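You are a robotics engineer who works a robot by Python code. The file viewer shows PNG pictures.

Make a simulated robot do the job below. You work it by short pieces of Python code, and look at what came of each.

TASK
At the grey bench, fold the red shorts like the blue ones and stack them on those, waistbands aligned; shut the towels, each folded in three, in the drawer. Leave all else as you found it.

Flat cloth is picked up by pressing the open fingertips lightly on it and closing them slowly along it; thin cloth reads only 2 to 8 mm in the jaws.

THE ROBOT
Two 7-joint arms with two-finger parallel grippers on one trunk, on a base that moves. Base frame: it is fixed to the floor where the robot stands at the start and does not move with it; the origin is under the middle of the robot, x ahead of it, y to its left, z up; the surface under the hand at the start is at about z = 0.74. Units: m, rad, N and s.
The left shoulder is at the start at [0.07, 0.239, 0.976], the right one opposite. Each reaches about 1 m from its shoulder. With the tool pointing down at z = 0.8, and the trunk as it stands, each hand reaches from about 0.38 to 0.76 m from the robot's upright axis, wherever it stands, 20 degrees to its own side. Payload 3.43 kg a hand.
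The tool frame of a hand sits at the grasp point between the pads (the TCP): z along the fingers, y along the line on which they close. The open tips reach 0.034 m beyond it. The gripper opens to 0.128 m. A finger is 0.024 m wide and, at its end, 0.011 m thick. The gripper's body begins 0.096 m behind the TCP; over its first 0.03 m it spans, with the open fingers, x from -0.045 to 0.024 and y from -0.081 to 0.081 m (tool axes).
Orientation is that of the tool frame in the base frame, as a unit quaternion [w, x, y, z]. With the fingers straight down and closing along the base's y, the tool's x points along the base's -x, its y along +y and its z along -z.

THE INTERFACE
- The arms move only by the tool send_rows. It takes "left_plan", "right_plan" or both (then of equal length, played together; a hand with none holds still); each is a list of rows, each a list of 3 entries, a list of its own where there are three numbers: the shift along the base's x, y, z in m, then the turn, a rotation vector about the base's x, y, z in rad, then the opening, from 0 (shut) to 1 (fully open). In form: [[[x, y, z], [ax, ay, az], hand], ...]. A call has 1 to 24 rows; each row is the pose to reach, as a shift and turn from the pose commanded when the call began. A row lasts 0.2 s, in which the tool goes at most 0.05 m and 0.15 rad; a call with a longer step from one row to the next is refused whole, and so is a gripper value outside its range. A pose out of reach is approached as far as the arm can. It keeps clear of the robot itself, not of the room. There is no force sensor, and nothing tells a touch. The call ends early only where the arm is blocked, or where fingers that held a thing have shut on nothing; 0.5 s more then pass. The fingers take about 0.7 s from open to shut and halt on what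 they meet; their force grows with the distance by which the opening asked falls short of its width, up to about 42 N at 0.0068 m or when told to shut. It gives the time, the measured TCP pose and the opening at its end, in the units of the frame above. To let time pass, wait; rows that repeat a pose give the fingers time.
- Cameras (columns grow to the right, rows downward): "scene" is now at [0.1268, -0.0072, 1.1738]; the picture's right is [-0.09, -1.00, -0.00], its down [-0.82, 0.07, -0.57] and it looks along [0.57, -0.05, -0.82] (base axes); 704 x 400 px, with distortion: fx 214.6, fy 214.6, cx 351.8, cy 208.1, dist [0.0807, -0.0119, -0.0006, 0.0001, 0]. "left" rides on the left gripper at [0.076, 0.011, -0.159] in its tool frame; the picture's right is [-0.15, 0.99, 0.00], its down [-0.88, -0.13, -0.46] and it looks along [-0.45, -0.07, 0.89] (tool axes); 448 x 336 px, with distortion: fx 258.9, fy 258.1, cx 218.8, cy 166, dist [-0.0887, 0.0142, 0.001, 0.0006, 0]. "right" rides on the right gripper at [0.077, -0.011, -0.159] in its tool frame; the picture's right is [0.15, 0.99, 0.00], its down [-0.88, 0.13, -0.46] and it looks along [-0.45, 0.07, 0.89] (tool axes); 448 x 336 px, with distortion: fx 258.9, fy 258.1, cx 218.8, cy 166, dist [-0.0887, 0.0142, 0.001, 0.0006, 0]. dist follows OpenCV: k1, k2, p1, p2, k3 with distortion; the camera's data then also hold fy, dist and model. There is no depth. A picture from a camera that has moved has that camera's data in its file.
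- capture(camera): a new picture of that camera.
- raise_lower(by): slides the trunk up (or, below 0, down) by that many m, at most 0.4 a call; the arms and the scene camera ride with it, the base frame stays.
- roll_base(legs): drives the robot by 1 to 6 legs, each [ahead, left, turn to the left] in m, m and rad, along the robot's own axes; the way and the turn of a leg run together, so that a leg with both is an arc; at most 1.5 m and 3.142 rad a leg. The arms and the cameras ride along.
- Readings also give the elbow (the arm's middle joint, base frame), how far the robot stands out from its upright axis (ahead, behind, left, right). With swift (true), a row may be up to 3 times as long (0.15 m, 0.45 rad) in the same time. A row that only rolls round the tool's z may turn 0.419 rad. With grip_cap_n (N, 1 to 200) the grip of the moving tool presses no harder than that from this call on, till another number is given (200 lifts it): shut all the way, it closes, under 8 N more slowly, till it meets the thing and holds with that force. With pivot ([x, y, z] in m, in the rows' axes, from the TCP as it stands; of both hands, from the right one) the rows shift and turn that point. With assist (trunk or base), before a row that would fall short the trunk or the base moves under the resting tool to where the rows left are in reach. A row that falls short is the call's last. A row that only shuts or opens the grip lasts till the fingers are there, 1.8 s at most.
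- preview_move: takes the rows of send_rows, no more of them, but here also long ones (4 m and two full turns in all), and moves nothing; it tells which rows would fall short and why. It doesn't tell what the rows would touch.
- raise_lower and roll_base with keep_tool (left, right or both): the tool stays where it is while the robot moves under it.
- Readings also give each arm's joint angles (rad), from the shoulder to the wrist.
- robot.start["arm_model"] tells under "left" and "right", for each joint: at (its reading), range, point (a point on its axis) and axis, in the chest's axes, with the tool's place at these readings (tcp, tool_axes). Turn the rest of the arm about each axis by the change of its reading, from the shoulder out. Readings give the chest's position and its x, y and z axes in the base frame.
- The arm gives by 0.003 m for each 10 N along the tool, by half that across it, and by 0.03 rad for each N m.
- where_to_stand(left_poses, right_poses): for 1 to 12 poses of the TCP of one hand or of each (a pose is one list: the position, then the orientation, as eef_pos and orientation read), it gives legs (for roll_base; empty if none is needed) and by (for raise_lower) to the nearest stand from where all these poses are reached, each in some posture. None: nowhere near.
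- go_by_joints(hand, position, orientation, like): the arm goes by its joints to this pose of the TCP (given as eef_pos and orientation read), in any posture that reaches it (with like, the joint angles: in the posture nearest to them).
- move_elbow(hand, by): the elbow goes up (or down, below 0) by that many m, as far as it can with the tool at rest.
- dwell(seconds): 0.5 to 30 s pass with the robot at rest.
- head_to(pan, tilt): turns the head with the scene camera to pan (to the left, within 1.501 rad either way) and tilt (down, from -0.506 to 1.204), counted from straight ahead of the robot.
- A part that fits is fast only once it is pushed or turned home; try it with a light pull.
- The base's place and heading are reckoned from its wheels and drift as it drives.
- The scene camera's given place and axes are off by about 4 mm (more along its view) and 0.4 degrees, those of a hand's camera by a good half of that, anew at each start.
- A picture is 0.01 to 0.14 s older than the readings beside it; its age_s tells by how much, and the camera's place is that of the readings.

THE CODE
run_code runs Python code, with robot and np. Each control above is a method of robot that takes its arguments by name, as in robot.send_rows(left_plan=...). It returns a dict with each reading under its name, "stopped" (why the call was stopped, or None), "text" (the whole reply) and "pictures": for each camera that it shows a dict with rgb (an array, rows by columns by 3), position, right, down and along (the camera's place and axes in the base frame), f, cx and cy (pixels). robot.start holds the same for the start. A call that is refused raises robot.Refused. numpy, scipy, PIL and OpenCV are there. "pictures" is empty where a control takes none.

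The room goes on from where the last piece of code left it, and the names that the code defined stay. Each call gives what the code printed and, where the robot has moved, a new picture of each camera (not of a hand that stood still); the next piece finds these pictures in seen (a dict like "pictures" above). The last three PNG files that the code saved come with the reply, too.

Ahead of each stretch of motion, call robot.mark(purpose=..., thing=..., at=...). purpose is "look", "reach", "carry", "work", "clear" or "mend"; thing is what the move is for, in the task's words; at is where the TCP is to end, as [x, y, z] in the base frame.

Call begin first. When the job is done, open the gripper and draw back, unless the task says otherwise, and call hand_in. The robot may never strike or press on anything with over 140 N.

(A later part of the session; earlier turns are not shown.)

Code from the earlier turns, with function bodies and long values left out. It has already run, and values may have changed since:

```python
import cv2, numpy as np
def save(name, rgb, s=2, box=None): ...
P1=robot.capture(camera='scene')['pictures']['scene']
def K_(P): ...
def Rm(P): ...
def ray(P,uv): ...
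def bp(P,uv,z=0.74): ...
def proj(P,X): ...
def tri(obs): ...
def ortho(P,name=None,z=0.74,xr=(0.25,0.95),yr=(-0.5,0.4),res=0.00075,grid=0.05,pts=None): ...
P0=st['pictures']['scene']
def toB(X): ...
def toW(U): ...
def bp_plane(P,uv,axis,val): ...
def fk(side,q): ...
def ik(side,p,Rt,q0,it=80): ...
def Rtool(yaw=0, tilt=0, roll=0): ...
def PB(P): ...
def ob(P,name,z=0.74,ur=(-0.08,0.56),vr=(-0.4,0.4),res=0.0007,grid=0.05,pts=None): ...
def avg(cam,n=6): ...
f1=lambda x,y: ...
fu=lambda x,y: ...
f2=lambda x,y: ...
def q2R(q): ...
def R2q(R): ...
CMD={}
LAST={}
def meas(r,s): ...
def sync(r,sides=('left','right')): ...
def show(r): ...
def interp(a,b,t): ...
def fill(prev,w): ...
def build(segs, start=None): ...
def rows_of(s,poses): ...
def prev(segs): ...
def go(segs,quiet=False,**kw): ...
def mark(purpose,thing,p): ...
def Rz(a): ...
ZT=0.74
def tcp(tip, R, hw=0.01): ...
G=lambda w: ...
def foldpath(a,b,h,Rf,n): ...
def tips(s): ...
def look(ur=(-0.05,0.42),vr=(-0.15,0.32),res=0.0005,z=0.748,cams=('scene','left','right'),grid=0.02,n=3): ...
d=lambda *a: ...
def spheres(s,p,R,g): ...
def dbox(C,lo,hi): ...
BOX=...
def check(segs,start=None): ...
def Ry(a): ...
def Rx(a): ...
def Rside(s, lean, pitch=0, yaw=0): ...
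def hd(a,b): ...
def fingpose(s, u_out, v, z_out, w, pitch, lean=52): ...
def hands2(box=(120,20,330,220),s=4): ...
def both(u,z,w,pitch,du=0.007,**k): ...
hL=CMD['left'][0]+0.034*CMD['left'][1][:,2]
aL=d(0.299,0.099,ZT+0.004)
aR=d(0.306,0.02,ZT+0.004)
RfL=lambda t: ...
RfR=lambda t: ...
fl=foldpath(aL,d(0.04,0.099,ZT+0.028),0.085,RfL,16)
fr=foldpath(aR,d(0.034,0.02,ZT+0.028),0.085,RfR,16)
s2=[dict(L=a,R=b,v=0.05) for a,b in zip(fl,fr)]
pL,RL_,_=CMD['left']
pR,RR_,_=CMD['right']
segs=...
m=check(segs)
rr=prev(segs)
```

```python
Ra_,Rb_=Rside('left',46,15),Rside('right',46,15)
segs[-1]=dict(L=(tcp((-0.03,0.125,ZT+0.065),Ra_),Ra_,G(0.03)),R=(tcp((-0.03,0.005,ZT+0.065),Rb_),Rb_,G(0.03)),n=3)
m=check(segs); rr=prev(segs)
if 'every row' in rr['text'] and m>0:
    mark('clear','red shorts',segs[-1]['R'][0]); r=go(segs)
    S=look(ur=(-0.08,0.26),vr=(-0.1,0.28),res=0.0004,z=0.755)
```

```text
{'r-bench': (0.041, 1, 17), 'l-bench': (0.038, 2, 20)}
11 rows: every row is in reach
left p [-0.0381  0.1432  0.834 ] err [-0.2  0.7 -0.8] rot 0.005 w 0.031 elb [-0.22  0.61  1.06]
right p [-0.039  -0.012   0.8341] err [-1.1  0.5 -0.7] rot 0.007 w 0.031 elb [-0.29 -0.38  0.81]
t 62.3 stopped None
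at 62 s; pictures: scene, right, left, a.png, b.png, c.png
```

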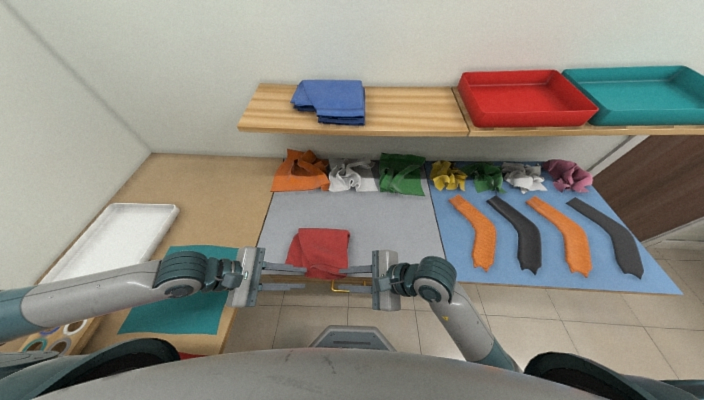

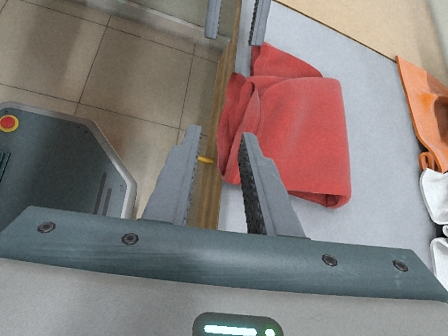

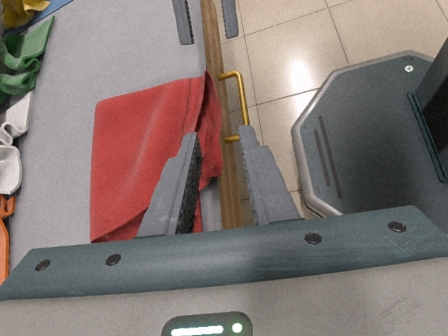

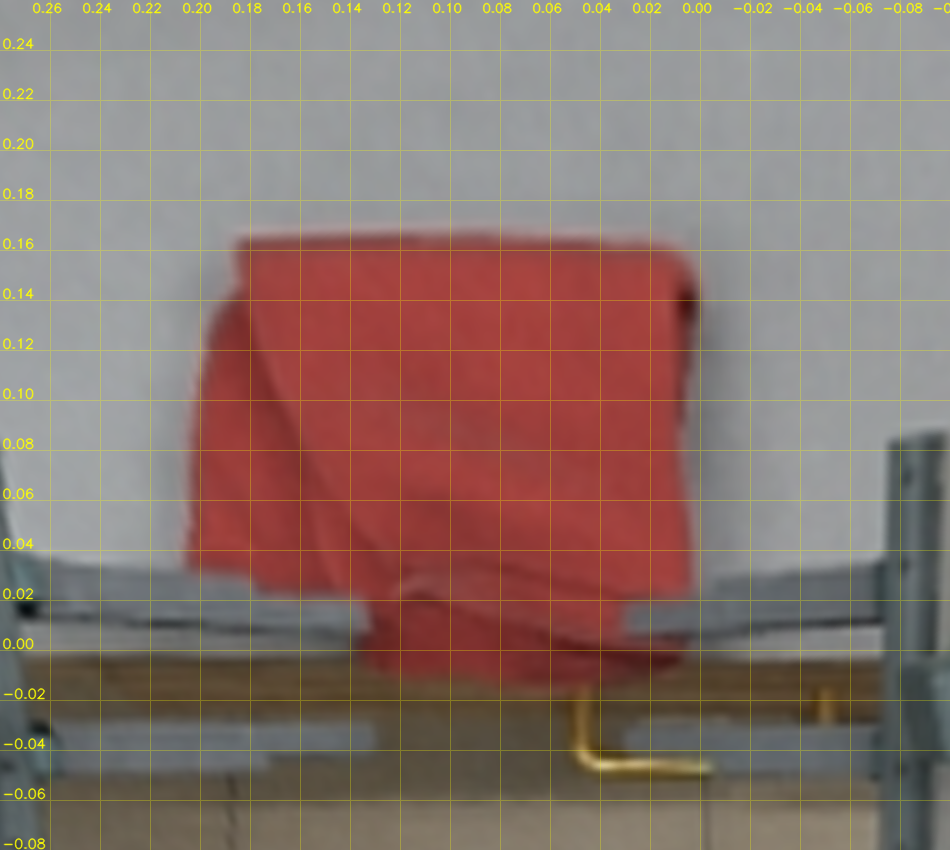

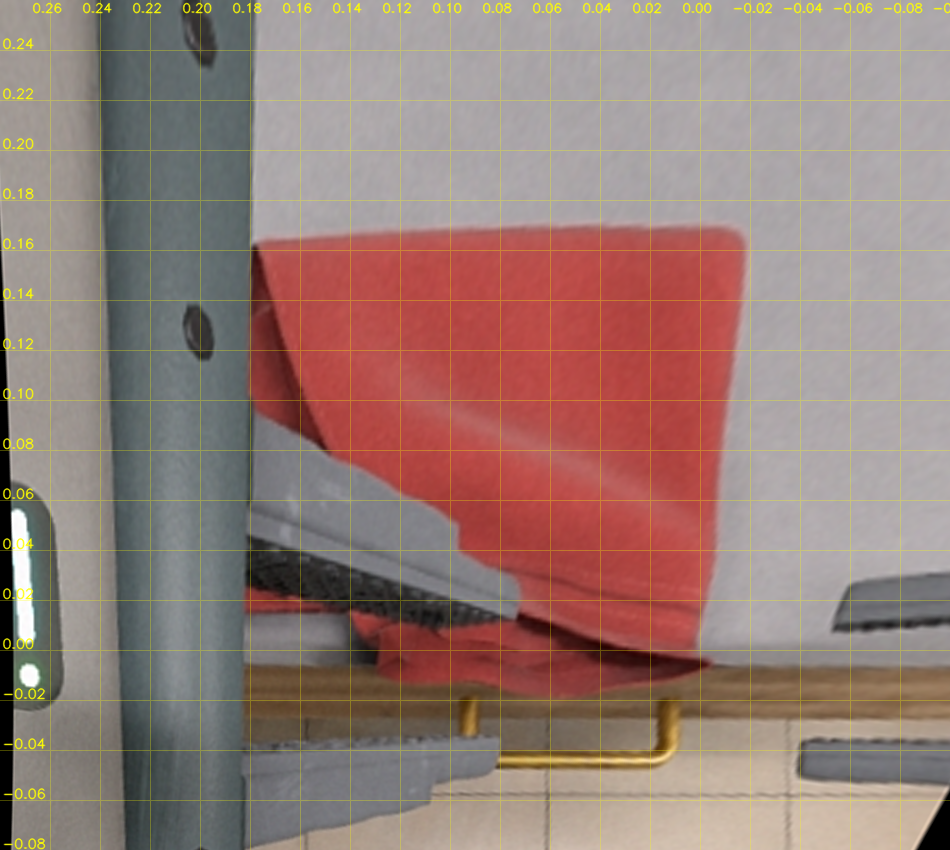

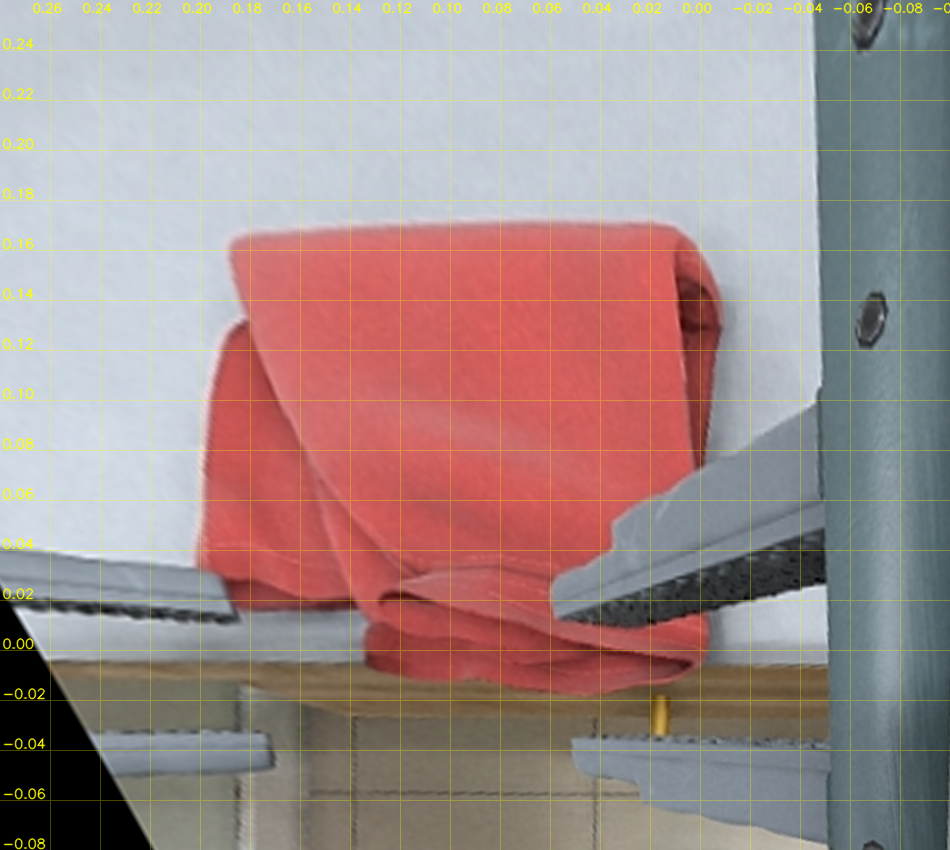

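```python
save('a.png',avg('right',6)['rgb'],6,(190,30,370,220))
save('b.png',avg('left',6)['rgb'],6,(80,60,260,250))
save('c.png',avg('scene',6)['rgb'],12,(275,215,365,295))
```

```text
at 62 s; pictures: a.png, b.png, c.png
```

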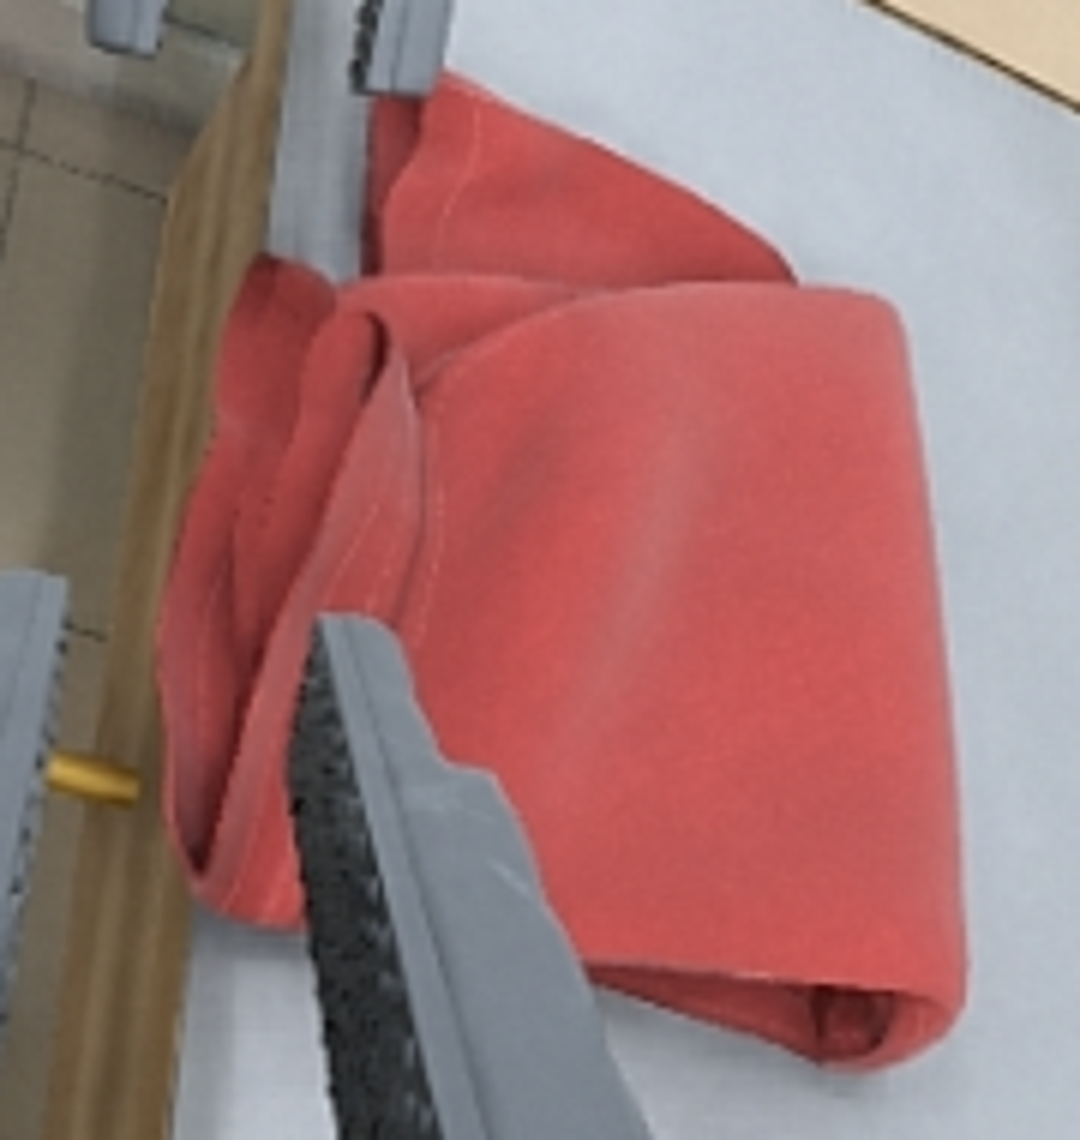

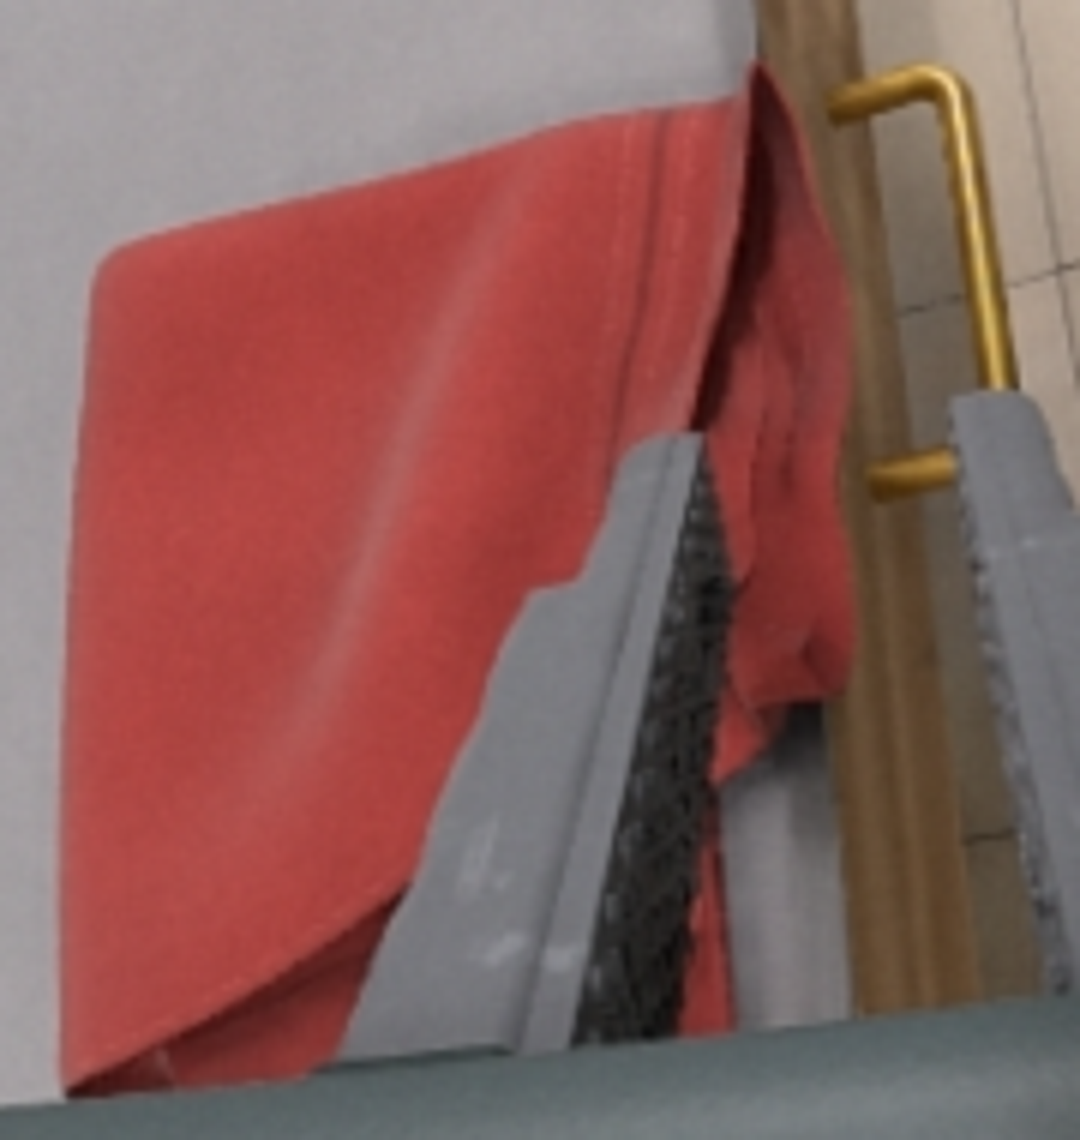

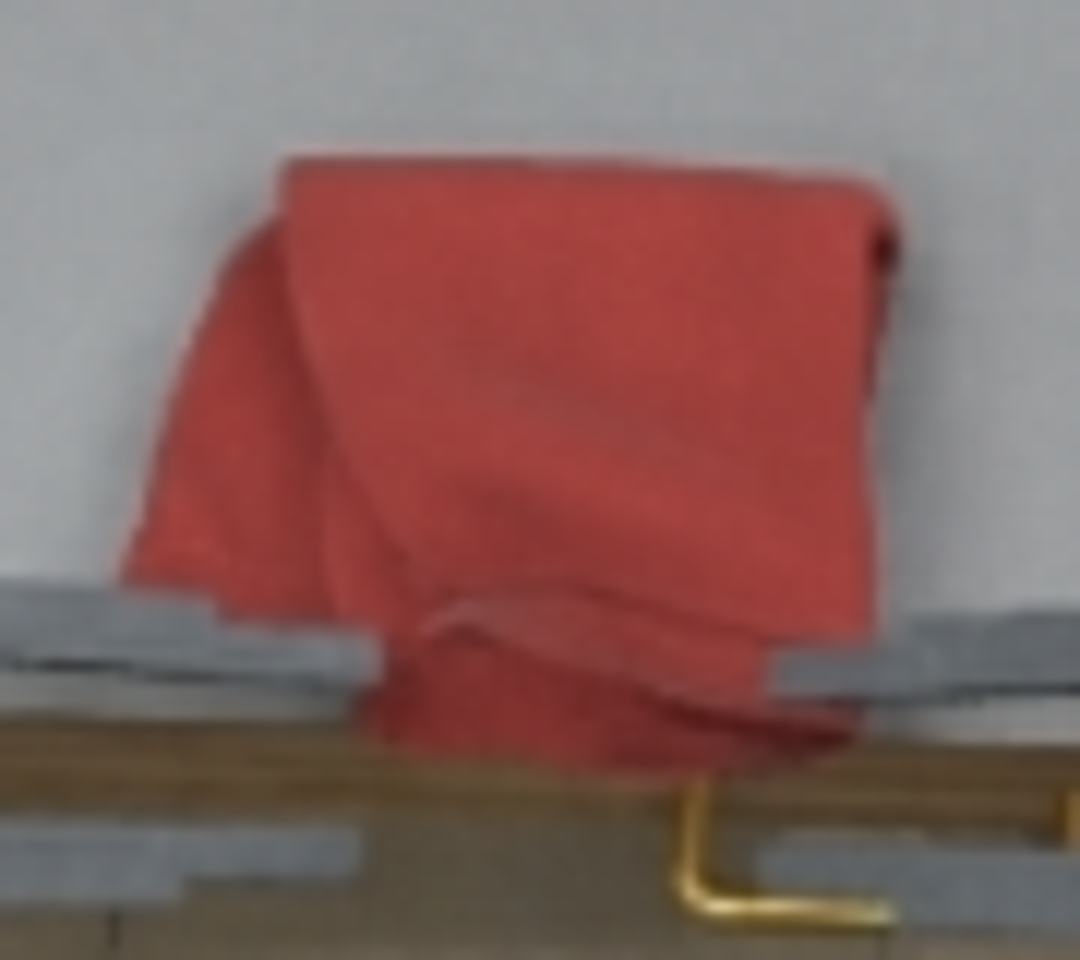

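```python
Lh=avg('left',2); Rh=avg('right',2); Sh=avg('scene',2)
fl_=lambda x,y:(80+x/6-.5,60+y/6-.5); fr_=lambda x,y:(190+x/6-.5,30+y/6-.5)
X,e=tri([(Lh,fl_(875,483)),(Rh,fr_(132,787))]); print('left post base',toB(X),e)
X,e=tri([(Lh,fl_(945,80)),(P0,(379,262)),(P1,(383.5,371))]); print('right bend',toB(X),e)
X,e=tri([(Lh,fl_(835,103)),(P0,(379.5,249)),(P1,(384,352))]); print('right post base',toB(X),e)
RLp,RRp=Rside('left',35,5),Rside('right',35,5)
segs=[dict(L=(tcp((0.17,0.145,ZT+0.065),RLp),RLp,G(0.004)),R=(tcp((0.17,0.035,ZT+0.065),RRp),RRp,G(0.004))),
      dict(L=(tcp((0.187,0.145,ZT+0.03),RLp),),R=(tcp((0.187,0.035,ZT+0.03),RRp),),n=1),
      dict(L=(tcp((0.183,0.145,ZT+0.0035),RLp),),R=(tcp((0.183,0.035,ZT+0.0035),RRp),),n=2),
      dict(L=(tcp((0.117,0.145,ZT+0.0035),RLp),),R=(tcp((0.115,0.035,ZT+0.0035),RRp),),n=6)]
m=check(segs); rr=prev(segs)
RLg,RRg=Rside('left',30,68),Rside('right',30,68)
s3=segs+[dict(L=(tcp((0.11,0.145,ZT+0.06),RLp),),R=(tcp((0.11,0.035,ZT+0.06),RRp),)),
   dict(L=((-0.09,0.16,0.80),Rside('left',38,45),G(0.07)),R=((-0.09,0.0,0.80),Rside('right',38,45),G(0.07))),
   dict(L=((-0.10,0.14,0.73),RLg,G(0.08)),R=((-0.10,0.01,0.73),RRg,G(0.08))),
   dict(L=((-0.04,0.13,0.755),RLg,G(0.0)),R=((-0.04,0.02,0.755),RRg,G(0.0)))]
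check(s3); prev(s3)
```

```text
left post base [0.0085 0.0501 0.6657] [array([-0.4,  0. ]), array([-0.4, -0. ])]
right bend [-0.0249 -0.0539  0.6696] [array([0.2, 0.1]), array([-0.2, -0.4]), array([0.3, 0.5])]
right post base [ 0.0055 -0.0549  0.6745] [array([-1., -0.]), array([0.1, 0.1]), array([-0.2,  0.8])]
{'r-bench': (0.039, 7, 17), 'l-bench': (0.039, 7, 20)}
14 rows: every row is in reach
{'r-bench': (0.039, 7, 17), 'l-bench': (0.039, 7, 20), 'l-ltable': (0.029, 25, 0)}
28 rows: left hand would fall short: row 17, 18, 19 (row 17: joint 4 at its end (1 is at the shoulder); short by 0.012 m and 0.035 rad; another posture of the arm reaches the last pose; with assist the robot looks for a place from which the rows are in reach)
right hand would fall short: row 17, 18, 19, 20, 21, 22, 23, 24 (row 17: joint 5 at its end (1 is at the shoulder); short by 0.019 m and 0.07 rad; another posture of the arm reaches the last pose; with assist the robot looks for a place from which the rows are in reach)
at 62 s; pictures: scene
```

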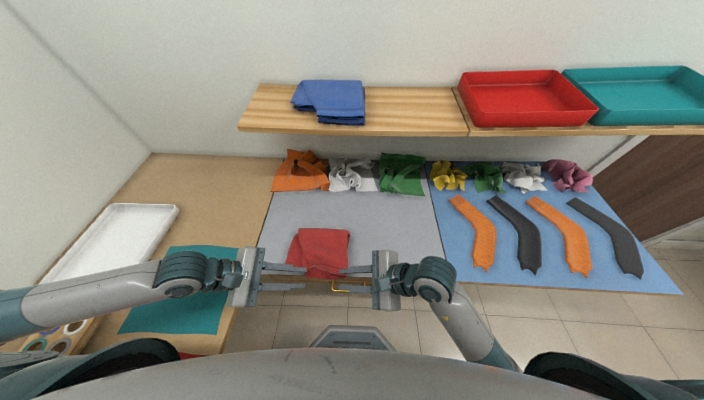

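```python
mark('work','red shorts',segs[-1]['R'][0]); r=go(segs)
S=look(ur=(-0.12,0.22),vr=(-0.1,0.28),res=0.0004,z=0.75,cams=('scene',))
```

```text
left p [0.1141 0.1566 0.7764] err [ 0.   0.3 -0.6] rot 0.004 w 0.004 elb [-0.11  0.55  1.02]
right p [0.1118 0.0234 0.7764] err [-0.3 -0.3 -0.6] rot 0.002 w 0.0042 elb [-0.13 -0.33  0.83]
t 65.6 stopped None
at 66 s; pictures: scene, right, left, a.png
```

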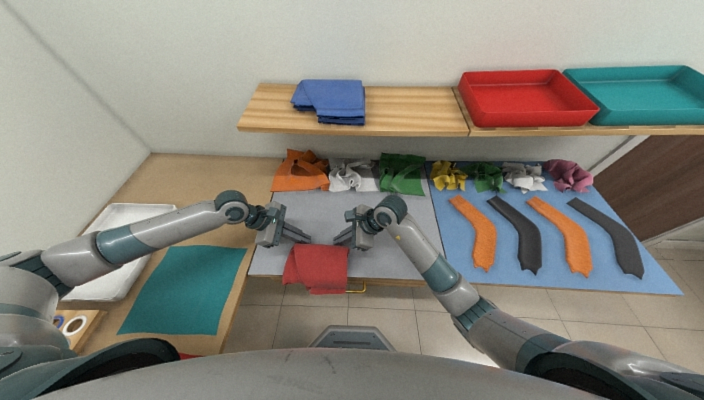

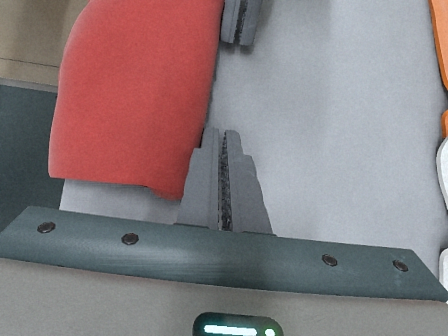

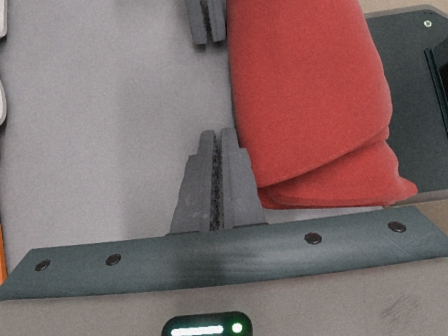

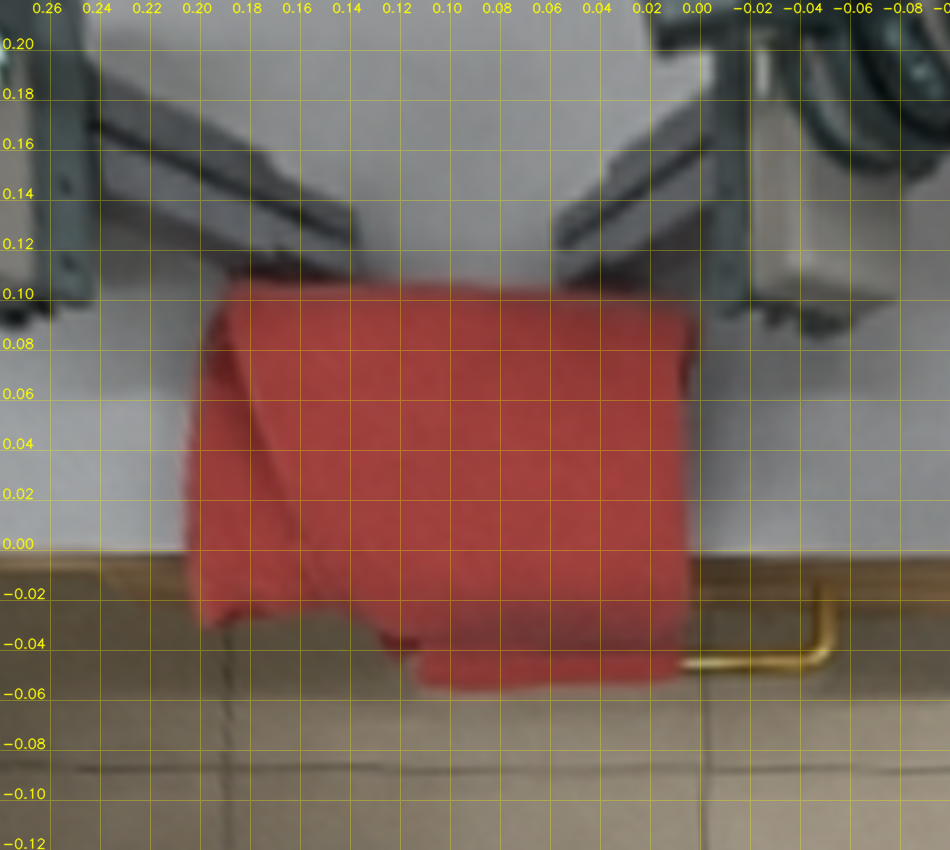

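```python
def sandw(s,low,w,pitch,lean=30):
    # pose from the middle of the lower finger's inner tip edge
    R=Rside(s,lean,pitch); n=R[:,1]*np.sign(R[2,1]); 
    return (np.array(low,float)+n*w/2-0.034*R[:,2],R,G(w))
def shifted(segs,du):
    out=[]
    for sg in segs:
        sg=dict(sg)
        for k in 'LR':
            if sg.get(k) is not None and sg[k][0] is not None: sg[k]=(np.array(sg[k][0])+np.array(du),)+tuple(sg[k][1:])
        out.append(sg)
    return out
up=[dict(L=(tcp((0.125,0.15,ZT+0.06),RLp),),R=(tcp((0.125,0.03,ZT+0.06),RRp),),n=2)]
def pair(u,z,w,pitch,vl=0.113,vr=0.042,lean=30,**k): return dict(L=sandw('left',(u,vl,z),w,pitch,lean),R=sandw('right',(u,vr,z),w,pitch,lean),**k)
pre=[pair(-0.095,0.745,0.05,40),pair(-0.09,0.70,0.08,66)]
grab=[pair(-0.035,0.70,0.08,68),pair(-0.012,0.738,0.05,68),pair(-0.012,0.74,0.01,68)]
carry=[pair(0.08,0.90,0.01,68),pair(0.22,1.18,0.01,68),pair(0.42,1.2,0.01,75),pair(0.40,1.10,0.01,75)]
prev(up+shifted(pre+grab,(0.14,0,0)))
prev(up+shifted(pre+grab+carry,(0.14,0,0)))
print(LAST['left_joint angles'],LAST['right_joint angles'])
```

```text
15 rows: right hand would fall short: row 6, 7, 8, 9, 10, 11, 12, 13, 14, 15 (row 6: joint 5 at its end (1 is at the shoulder); short by 0.011 m and 0.07 rad; another posture of the arm reaches the last pose; with assist the robot looks for a place from which the rows are in reach)
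35 rows: right hand would fall short: row 5, 6, 7, 8, 9, 10, 11, 12, 13, 14, 15, 16, 17 (row 5: joint 5 at its end (1 is at the shoulder); short by 0.029 m and 0.192 rad; another posture of the arm reaches the last pose; with assist the robot looks for a place from which the rows are in reach)
[0.611, 0.969, -1.093, 2.063, 1.281, -0.956, 2.419] [0.3, 0.204, -0.663, 2.007, -2.4, 1.571, -0.689]
at 69 s; pictures: scene
```

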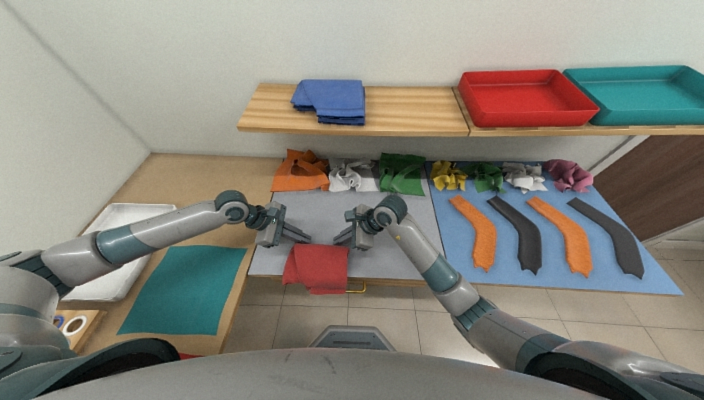

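```python
mark('reach','red shorts',(-0.05,0.03,0.76))
r=go(up,quiet=True)
def resync(r):
    sync(r); show(r); print(r['robot x, y, heading'],toB(list(r['robot x, y, heading'][:2])+[0]))
r=robot.roll_base(legs=[[-0.14,0,0]]); resync(r)
r=robot.move_elbow(hand='right',by=0.17); show(r); print(r['right_joint angles'])
check(pre+grab+carry); prev(pre+grab); prev(pre+grab+carry)
```

```text
left p [-0.0194  0.1618  0.8329] err [0. 0. 0.] rot 0.000 w 0.0042 elb [-0.24  0.56  1.04]
right p [-0.0191  0.019   0.8325] err [0. 0. 0.] rot 0.000 w 0.0042 elb [-0.24 -0.32  0.84]
t 72.2 stopped None
[-0.1364, 0.0283, -0.181] [-0.4864 -0.0174  0.    ]
left p [-0.019   0.1616  0.8327] err [ 0.4 -0.2 -0.2] rot 0.000 w 0.0042 elb [-0.24  0.56  1.04]
right p [-0.0191  0.0189  0.8324] err [ 0.  -0.1 -0.1] rot 0.003 w 0.0042 elb [-0.1  -0.45  1.01]
t 74.2 stopped None
[0.955, 0.531, -1.407, 2.08, -2.133, 1.063, -0.12]
{'r-shelf': (0.009, 32, 3), 'r-bench': (0.045, 13, 17), 'l-shelf': (0.009, 32, 11), 'l-bench': (0.045, 13, 20), 'l-ltable': (0.049, 10, 0)}
13 rows: right hand would fall short: row 4, 5, 6, 7, 8, 9, 10, 11, 12, 13 (row 4: joint 5 at its end (1 is at the shoulder); short by 0.011 m and 0.07 rad; another posture of the arm reaches the last pose; with assist the robot looks for a place from which the rows are in reach)
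33 rows: right hand would fall short: row 3, 4, 5, 6, 7, 8, 9, 10, 11, 12, 13, 14, 15, 16 (row 3: joint 5 at its end (1 is at the shoulder); short by 0.011 m and 0.07 rad; another posture of the arm reaches the last pose; with assist the robot looks for a place from which the rows are in reach)
at 74 s; pictures: scene, right, left
```

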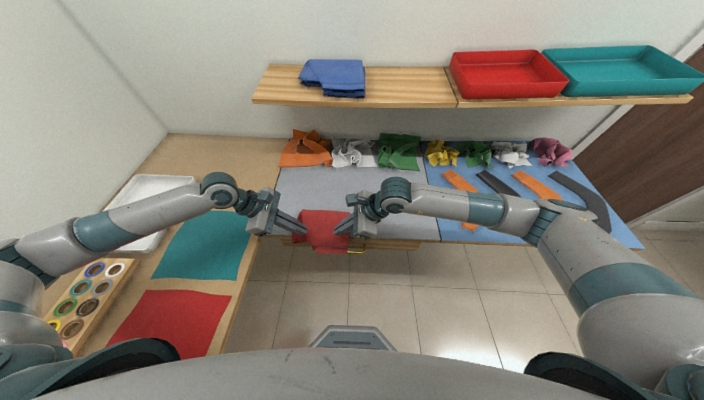

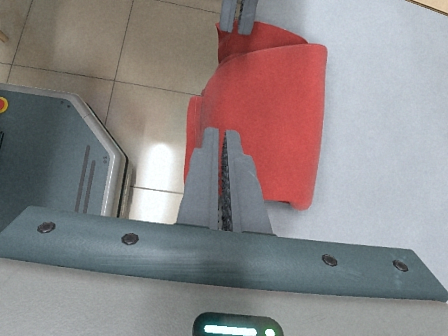

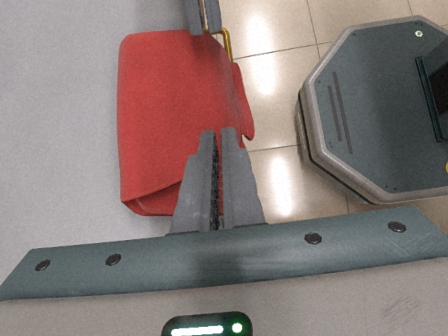

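```python
def pair(u,z,w,pitch,vl=0.113,vr=0.042,ll=30,lr=30,**k): return dict(L=sandw('left',(u,vl,z),w,pitch,ll),R=sandw('right',(u,vr,z),w,pitch,lr),**k)
for lr in (45,55,65):
  for pt in (55,68):
    pre=[pair(-0.095,0.745,0.05,35,lr=lr),pair(-0.09,0.70,0.08,pt,lr=lr)]
    grab=[pair(-0.035,0.70,0.08,pt,lr=lr),pair(-0.012,0.738,0.05,pt,lr=lr),pair(-0.012,0.74,0.01,pt,lr=lr)]
    carry=[pair(0.08,0.90,0.01,pt,lr=lr),pair(0.22,1.18,0.01,pt,lr=lr),pair(0.42,1.2,0.01,pt,lr=lr),pair(0.40,1.10,0.01,pt,lr=lr)]
    print(lr,pt,end=' '); prev(pre+grab+carry)
```

```text
45 55 31 rows: every row is in reach
45 68 33 rows: every row is in reach
55 55 32 rows: every row is in reach
55 68 34 rows: every row is in reach
65 55 33 rows: every row is in reach
65 68 35 rows: every row is in reach
at 74 s; pictures: scene
```

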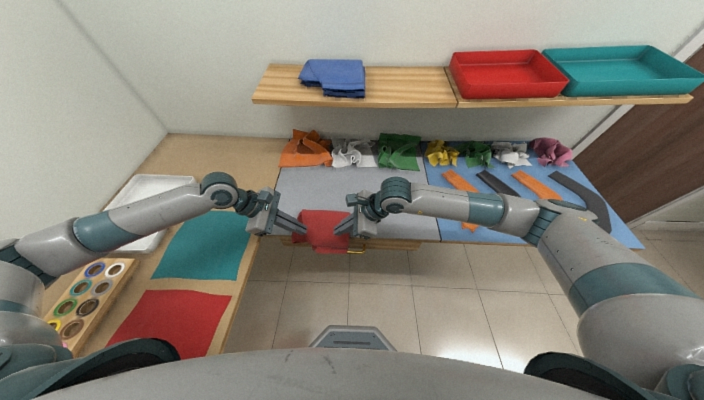

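```python
LR=44; PT=64
pre=[pair(-0.09,0.765,0.04,30,lr=LR),pair(-0.095,0.70,0.08,PT,lr=LR)]
m=check(pre); rr=prev(pre)
if 'every row' in rr['text'] and m>0:
    mark('reach','red shorts',pre[-1]['R'][0]); r=go(pre)
    Lh=avg('left',3); Rh=avg('right',3); Sh=avg('scene',3)
    save('a.png',np.rot90(Lh['rgb'],-1),3); save('b.png',np.rot90(Rh['rgb'],1),3)
    ob(Sh,'c.png',z=0.74,ur=(-0.12,0.58),vr=(-0.36,0.36),res=0.0007)
```

```text
{}
9 rows: every row is in reach
left p [-0.1044  0.1295  0.7493] err [-0.5 -0.5  0.4] rot 0.004 w 0.0801 elb [-0.52  0.49  0.91]
right p [-0.0996  0.0183  0.7472] err [-0.1 -0.1  0.5] rot 0.003 w 0.0801 elb [-0.51 -0.37  0.82]
t 76.8 stopped None
at 77 s; pictures: scene, right, left, a.png, b.png, c.png
```

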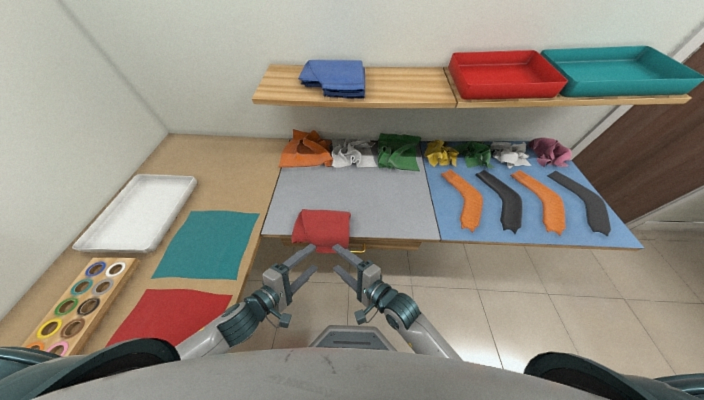

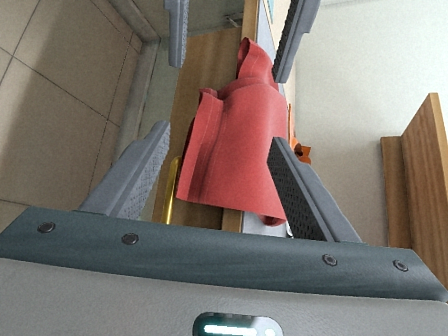

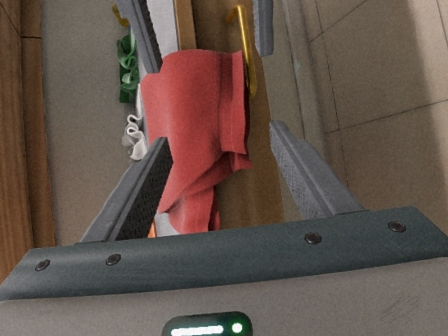

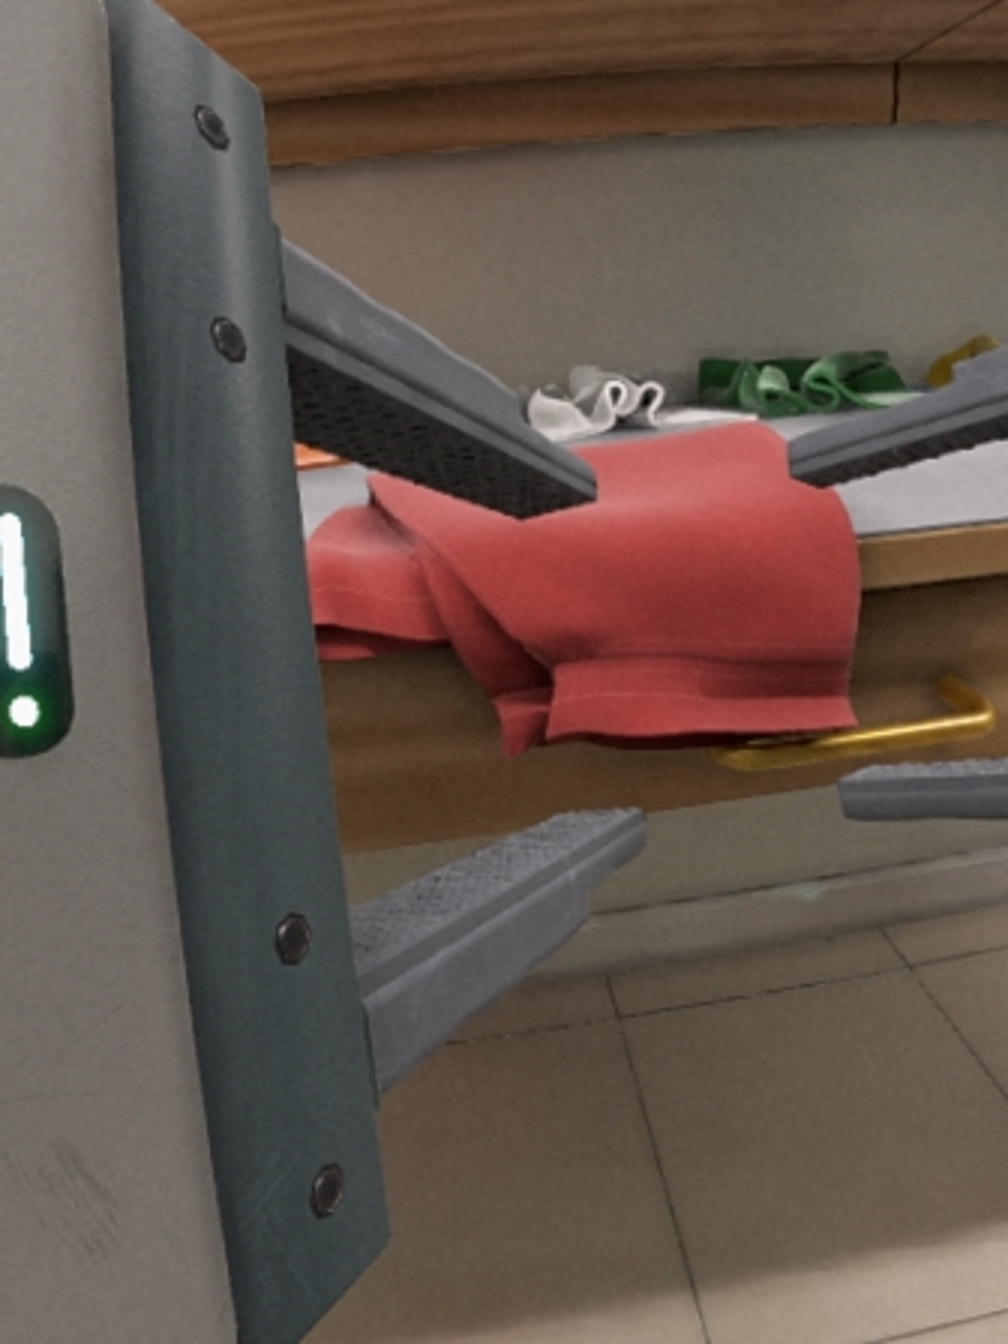

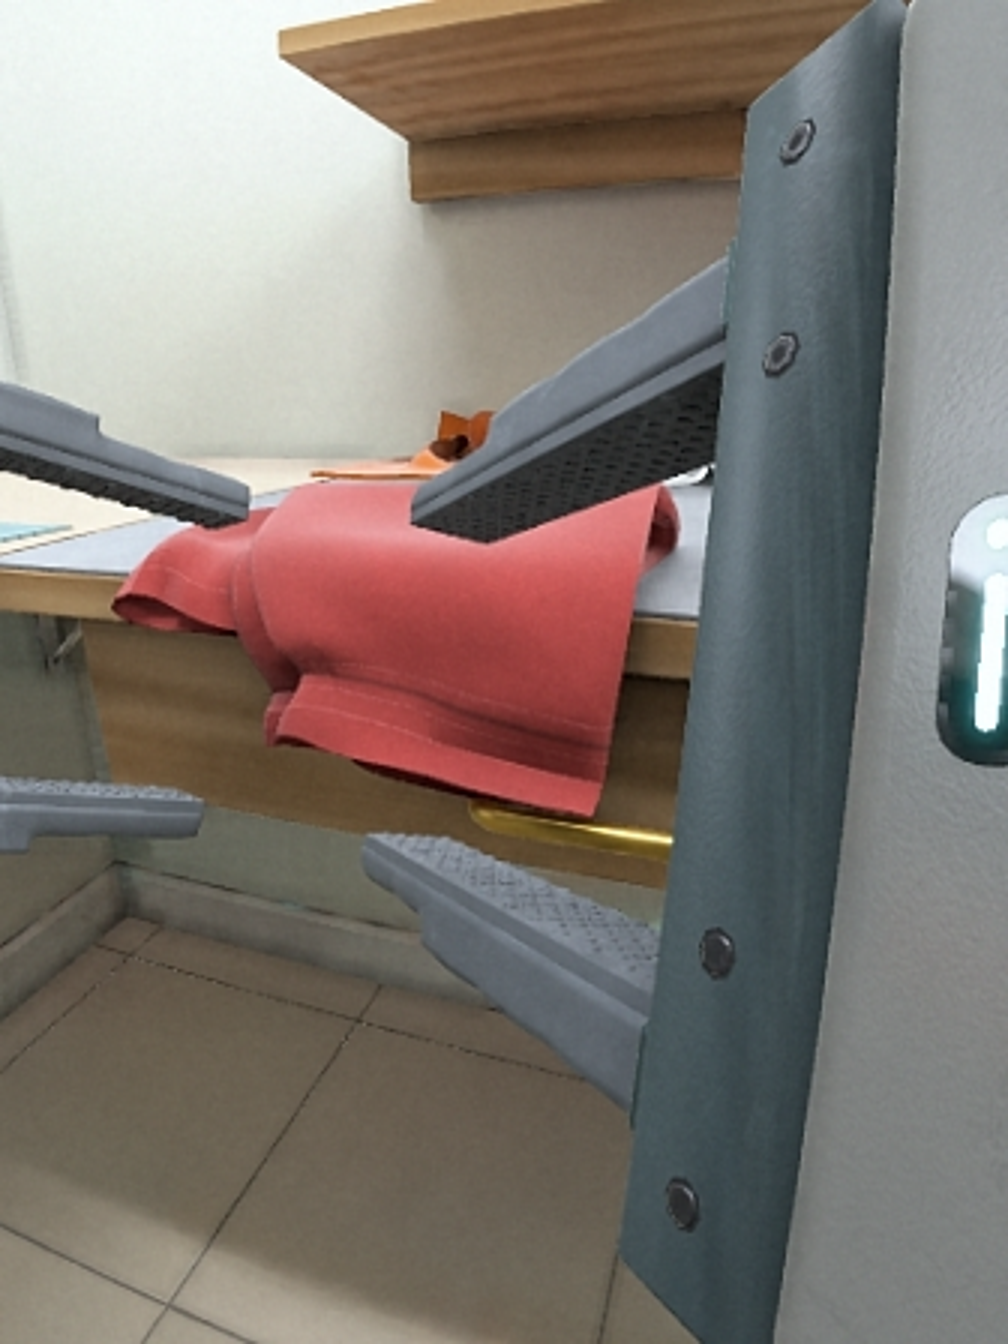

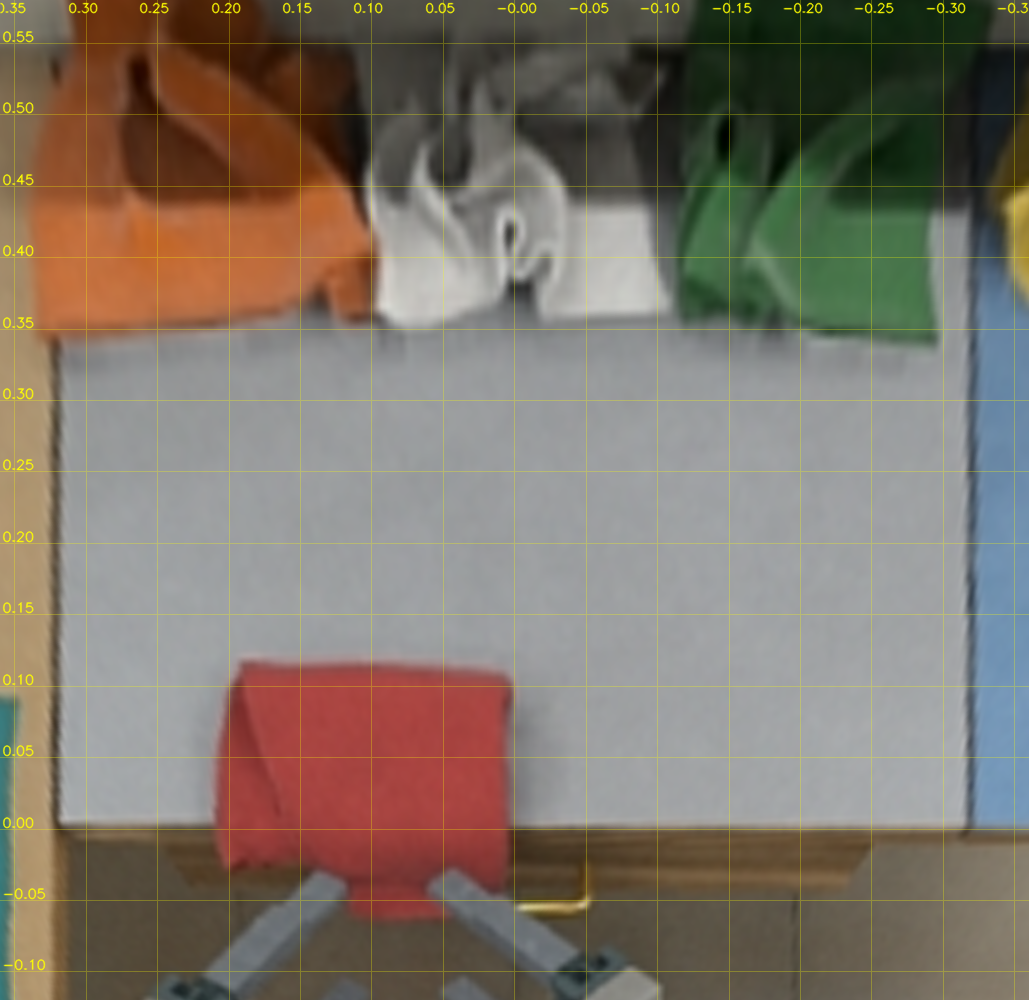

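```python
gl=lambda x,y:(y/3-.5,335-(x/3-.5)); gr=lambda x,y:(447-(y/3-.5),x/3-.5)
for n,a,b in [('waist R',(857,725),(597,815)),('waist L',(547,740),(275,740)),('inner L',(508,755),(267,742)),('handle L',(722,757),(472,812)),('crease R',(765,422),(660,490))]:
    X,e=tri([(Lh,gl(*a)),(Rh,gr(*b))]); print(n,toB(X),e)
print('edge top L cam',bp_plane(Lh,gl(900,535),2,0.74),bp_plane(Lh,gl(900,535),0,-0.003),'R cam',bp_plane(Rh,gr(660,618),2,0.74),bp_plane(Rh,gr(660,618),0,-0.003),bp_plane(Rh,gr(60,572),0,-0.003))
print('edge bottom',bp_plane(Rh,gr(660,678),0,-0.003),'drawer bottom',bp_plane(Rh,gr(110,783),0,0.007),bp_plane(Rh,gr(80,622),0,0.007))
print('shelf front',bp_plane(Rh,gr(280,33),1,0.315),bp_plane(Rh,gr(280,57),1,0.315),bp_plane(Rh,gr(410,140),1,0.315),bp_plane(Rh,gr(413,202),1,0.315))
```

```text
waist R [-0.0278  0.0029  0.6757] [array([-0.4,  0.1]), array([-0.4, -0.1])]
waist L [-0.0388  0.1203  0.6927] [array([-0.,  0.]), array([-0., -0.])]
inner L [-0.0267  0.1333  0.6836] [array([-1. ,  0.1]), array([-0.9, -0.2])]
handle L [-0.0183  0.0517  0.6639] [array([ 0.2, -0. ]), array([0.2, 0. ])]
crease R [ 0.07   -0.0001  0.7742] [array([ 1., -0.]), array([1.1, 0.1])]
edge top L cam [-0.0073 -0.0205  0.74  ] [-0.003  -0.0233  0.7387] R cam [-0.0047 -0.0112  0.74  ] [-0.003  -0.011   0.7395] [-0.003   0.2511  0.7403]
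edge bottom [-0.003  -0.0124  0.7184] drawer bottom [0.007  0.258  0.6291] [0.007  0.256  0.7141]
shelf front [0.318  0.315  1.0655] [0.3161 0.315  1.0493] [0.5453 0.315  1.0521] [0.5481 0.315  0.9966]
at 77 s; pictures: none, as the robot has not moved
```

```python
BOX['drawer']=((0.007,-0.26,0.628),(0.4,0.26,0.72)); BOX['handle']=((-0.03,-0.06,0.66),(0.01,0.057,0.674)); BOX['bench']=((-0.003,-1,0.718),(0.55,0.32,0.74))
BOX['shelf']=((0.305,-1.0,1.043),(0.55,0.32,1.065))
sl=lambda u,z,w=0.128,v=0.108,p=64: sandw('left',(u,v,z),w,p,30)
segs=[dict(L=sl(-0.06,0.668),n=2),dict(L=sl(-0.009,0.666),n=3),dict(L=sl(-0.011,0.678),n=1),dict(L=sl(-0.028,0.695),n=1),dict(L=sl(-0.042,0.718),n=2),dict(L=sl(-0.047,0.745),n=2)]
m=check(segs); rr=prev(segs)
def sideviews(s=3):
    Lh=avg('left',2); Rh=avg('right',2)
    save('a.png',np.rot90(Lh['rgb'],-1)[60:400,100:],s); save('b.png',np.rot90(Rh['rgb'],1)[60:400,:250],s); return Lh,Rh
if 'every row' in rr['text'] and m>0:
    mark('reach','red shorts',segs[-1]['L'][0]); r=go(segs); Lh,Rh=sideviews()
```

```text
{'l-bench': (0.048, 5, 20), 'l-ltable': (0.054, 4, 0), 'l-drawer': (0.049, 4, 20)}
11 rows: every row is in reach
left p [-0.0455  0.1249  0.8154] err [-0.1 -0.1 -0. ] rot 0.004 w 0.128 elb [-0.43  0.51  0.91]
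right p [-0.0994  0.0185  0.7472] err [0.  0.1 0.5] rot 0.003 w 0.0801 elb [-0.51 -0.37  0.82]
t 79.5 stopped None
at 80 s; pictures: scene, left, a.png, b.png
```

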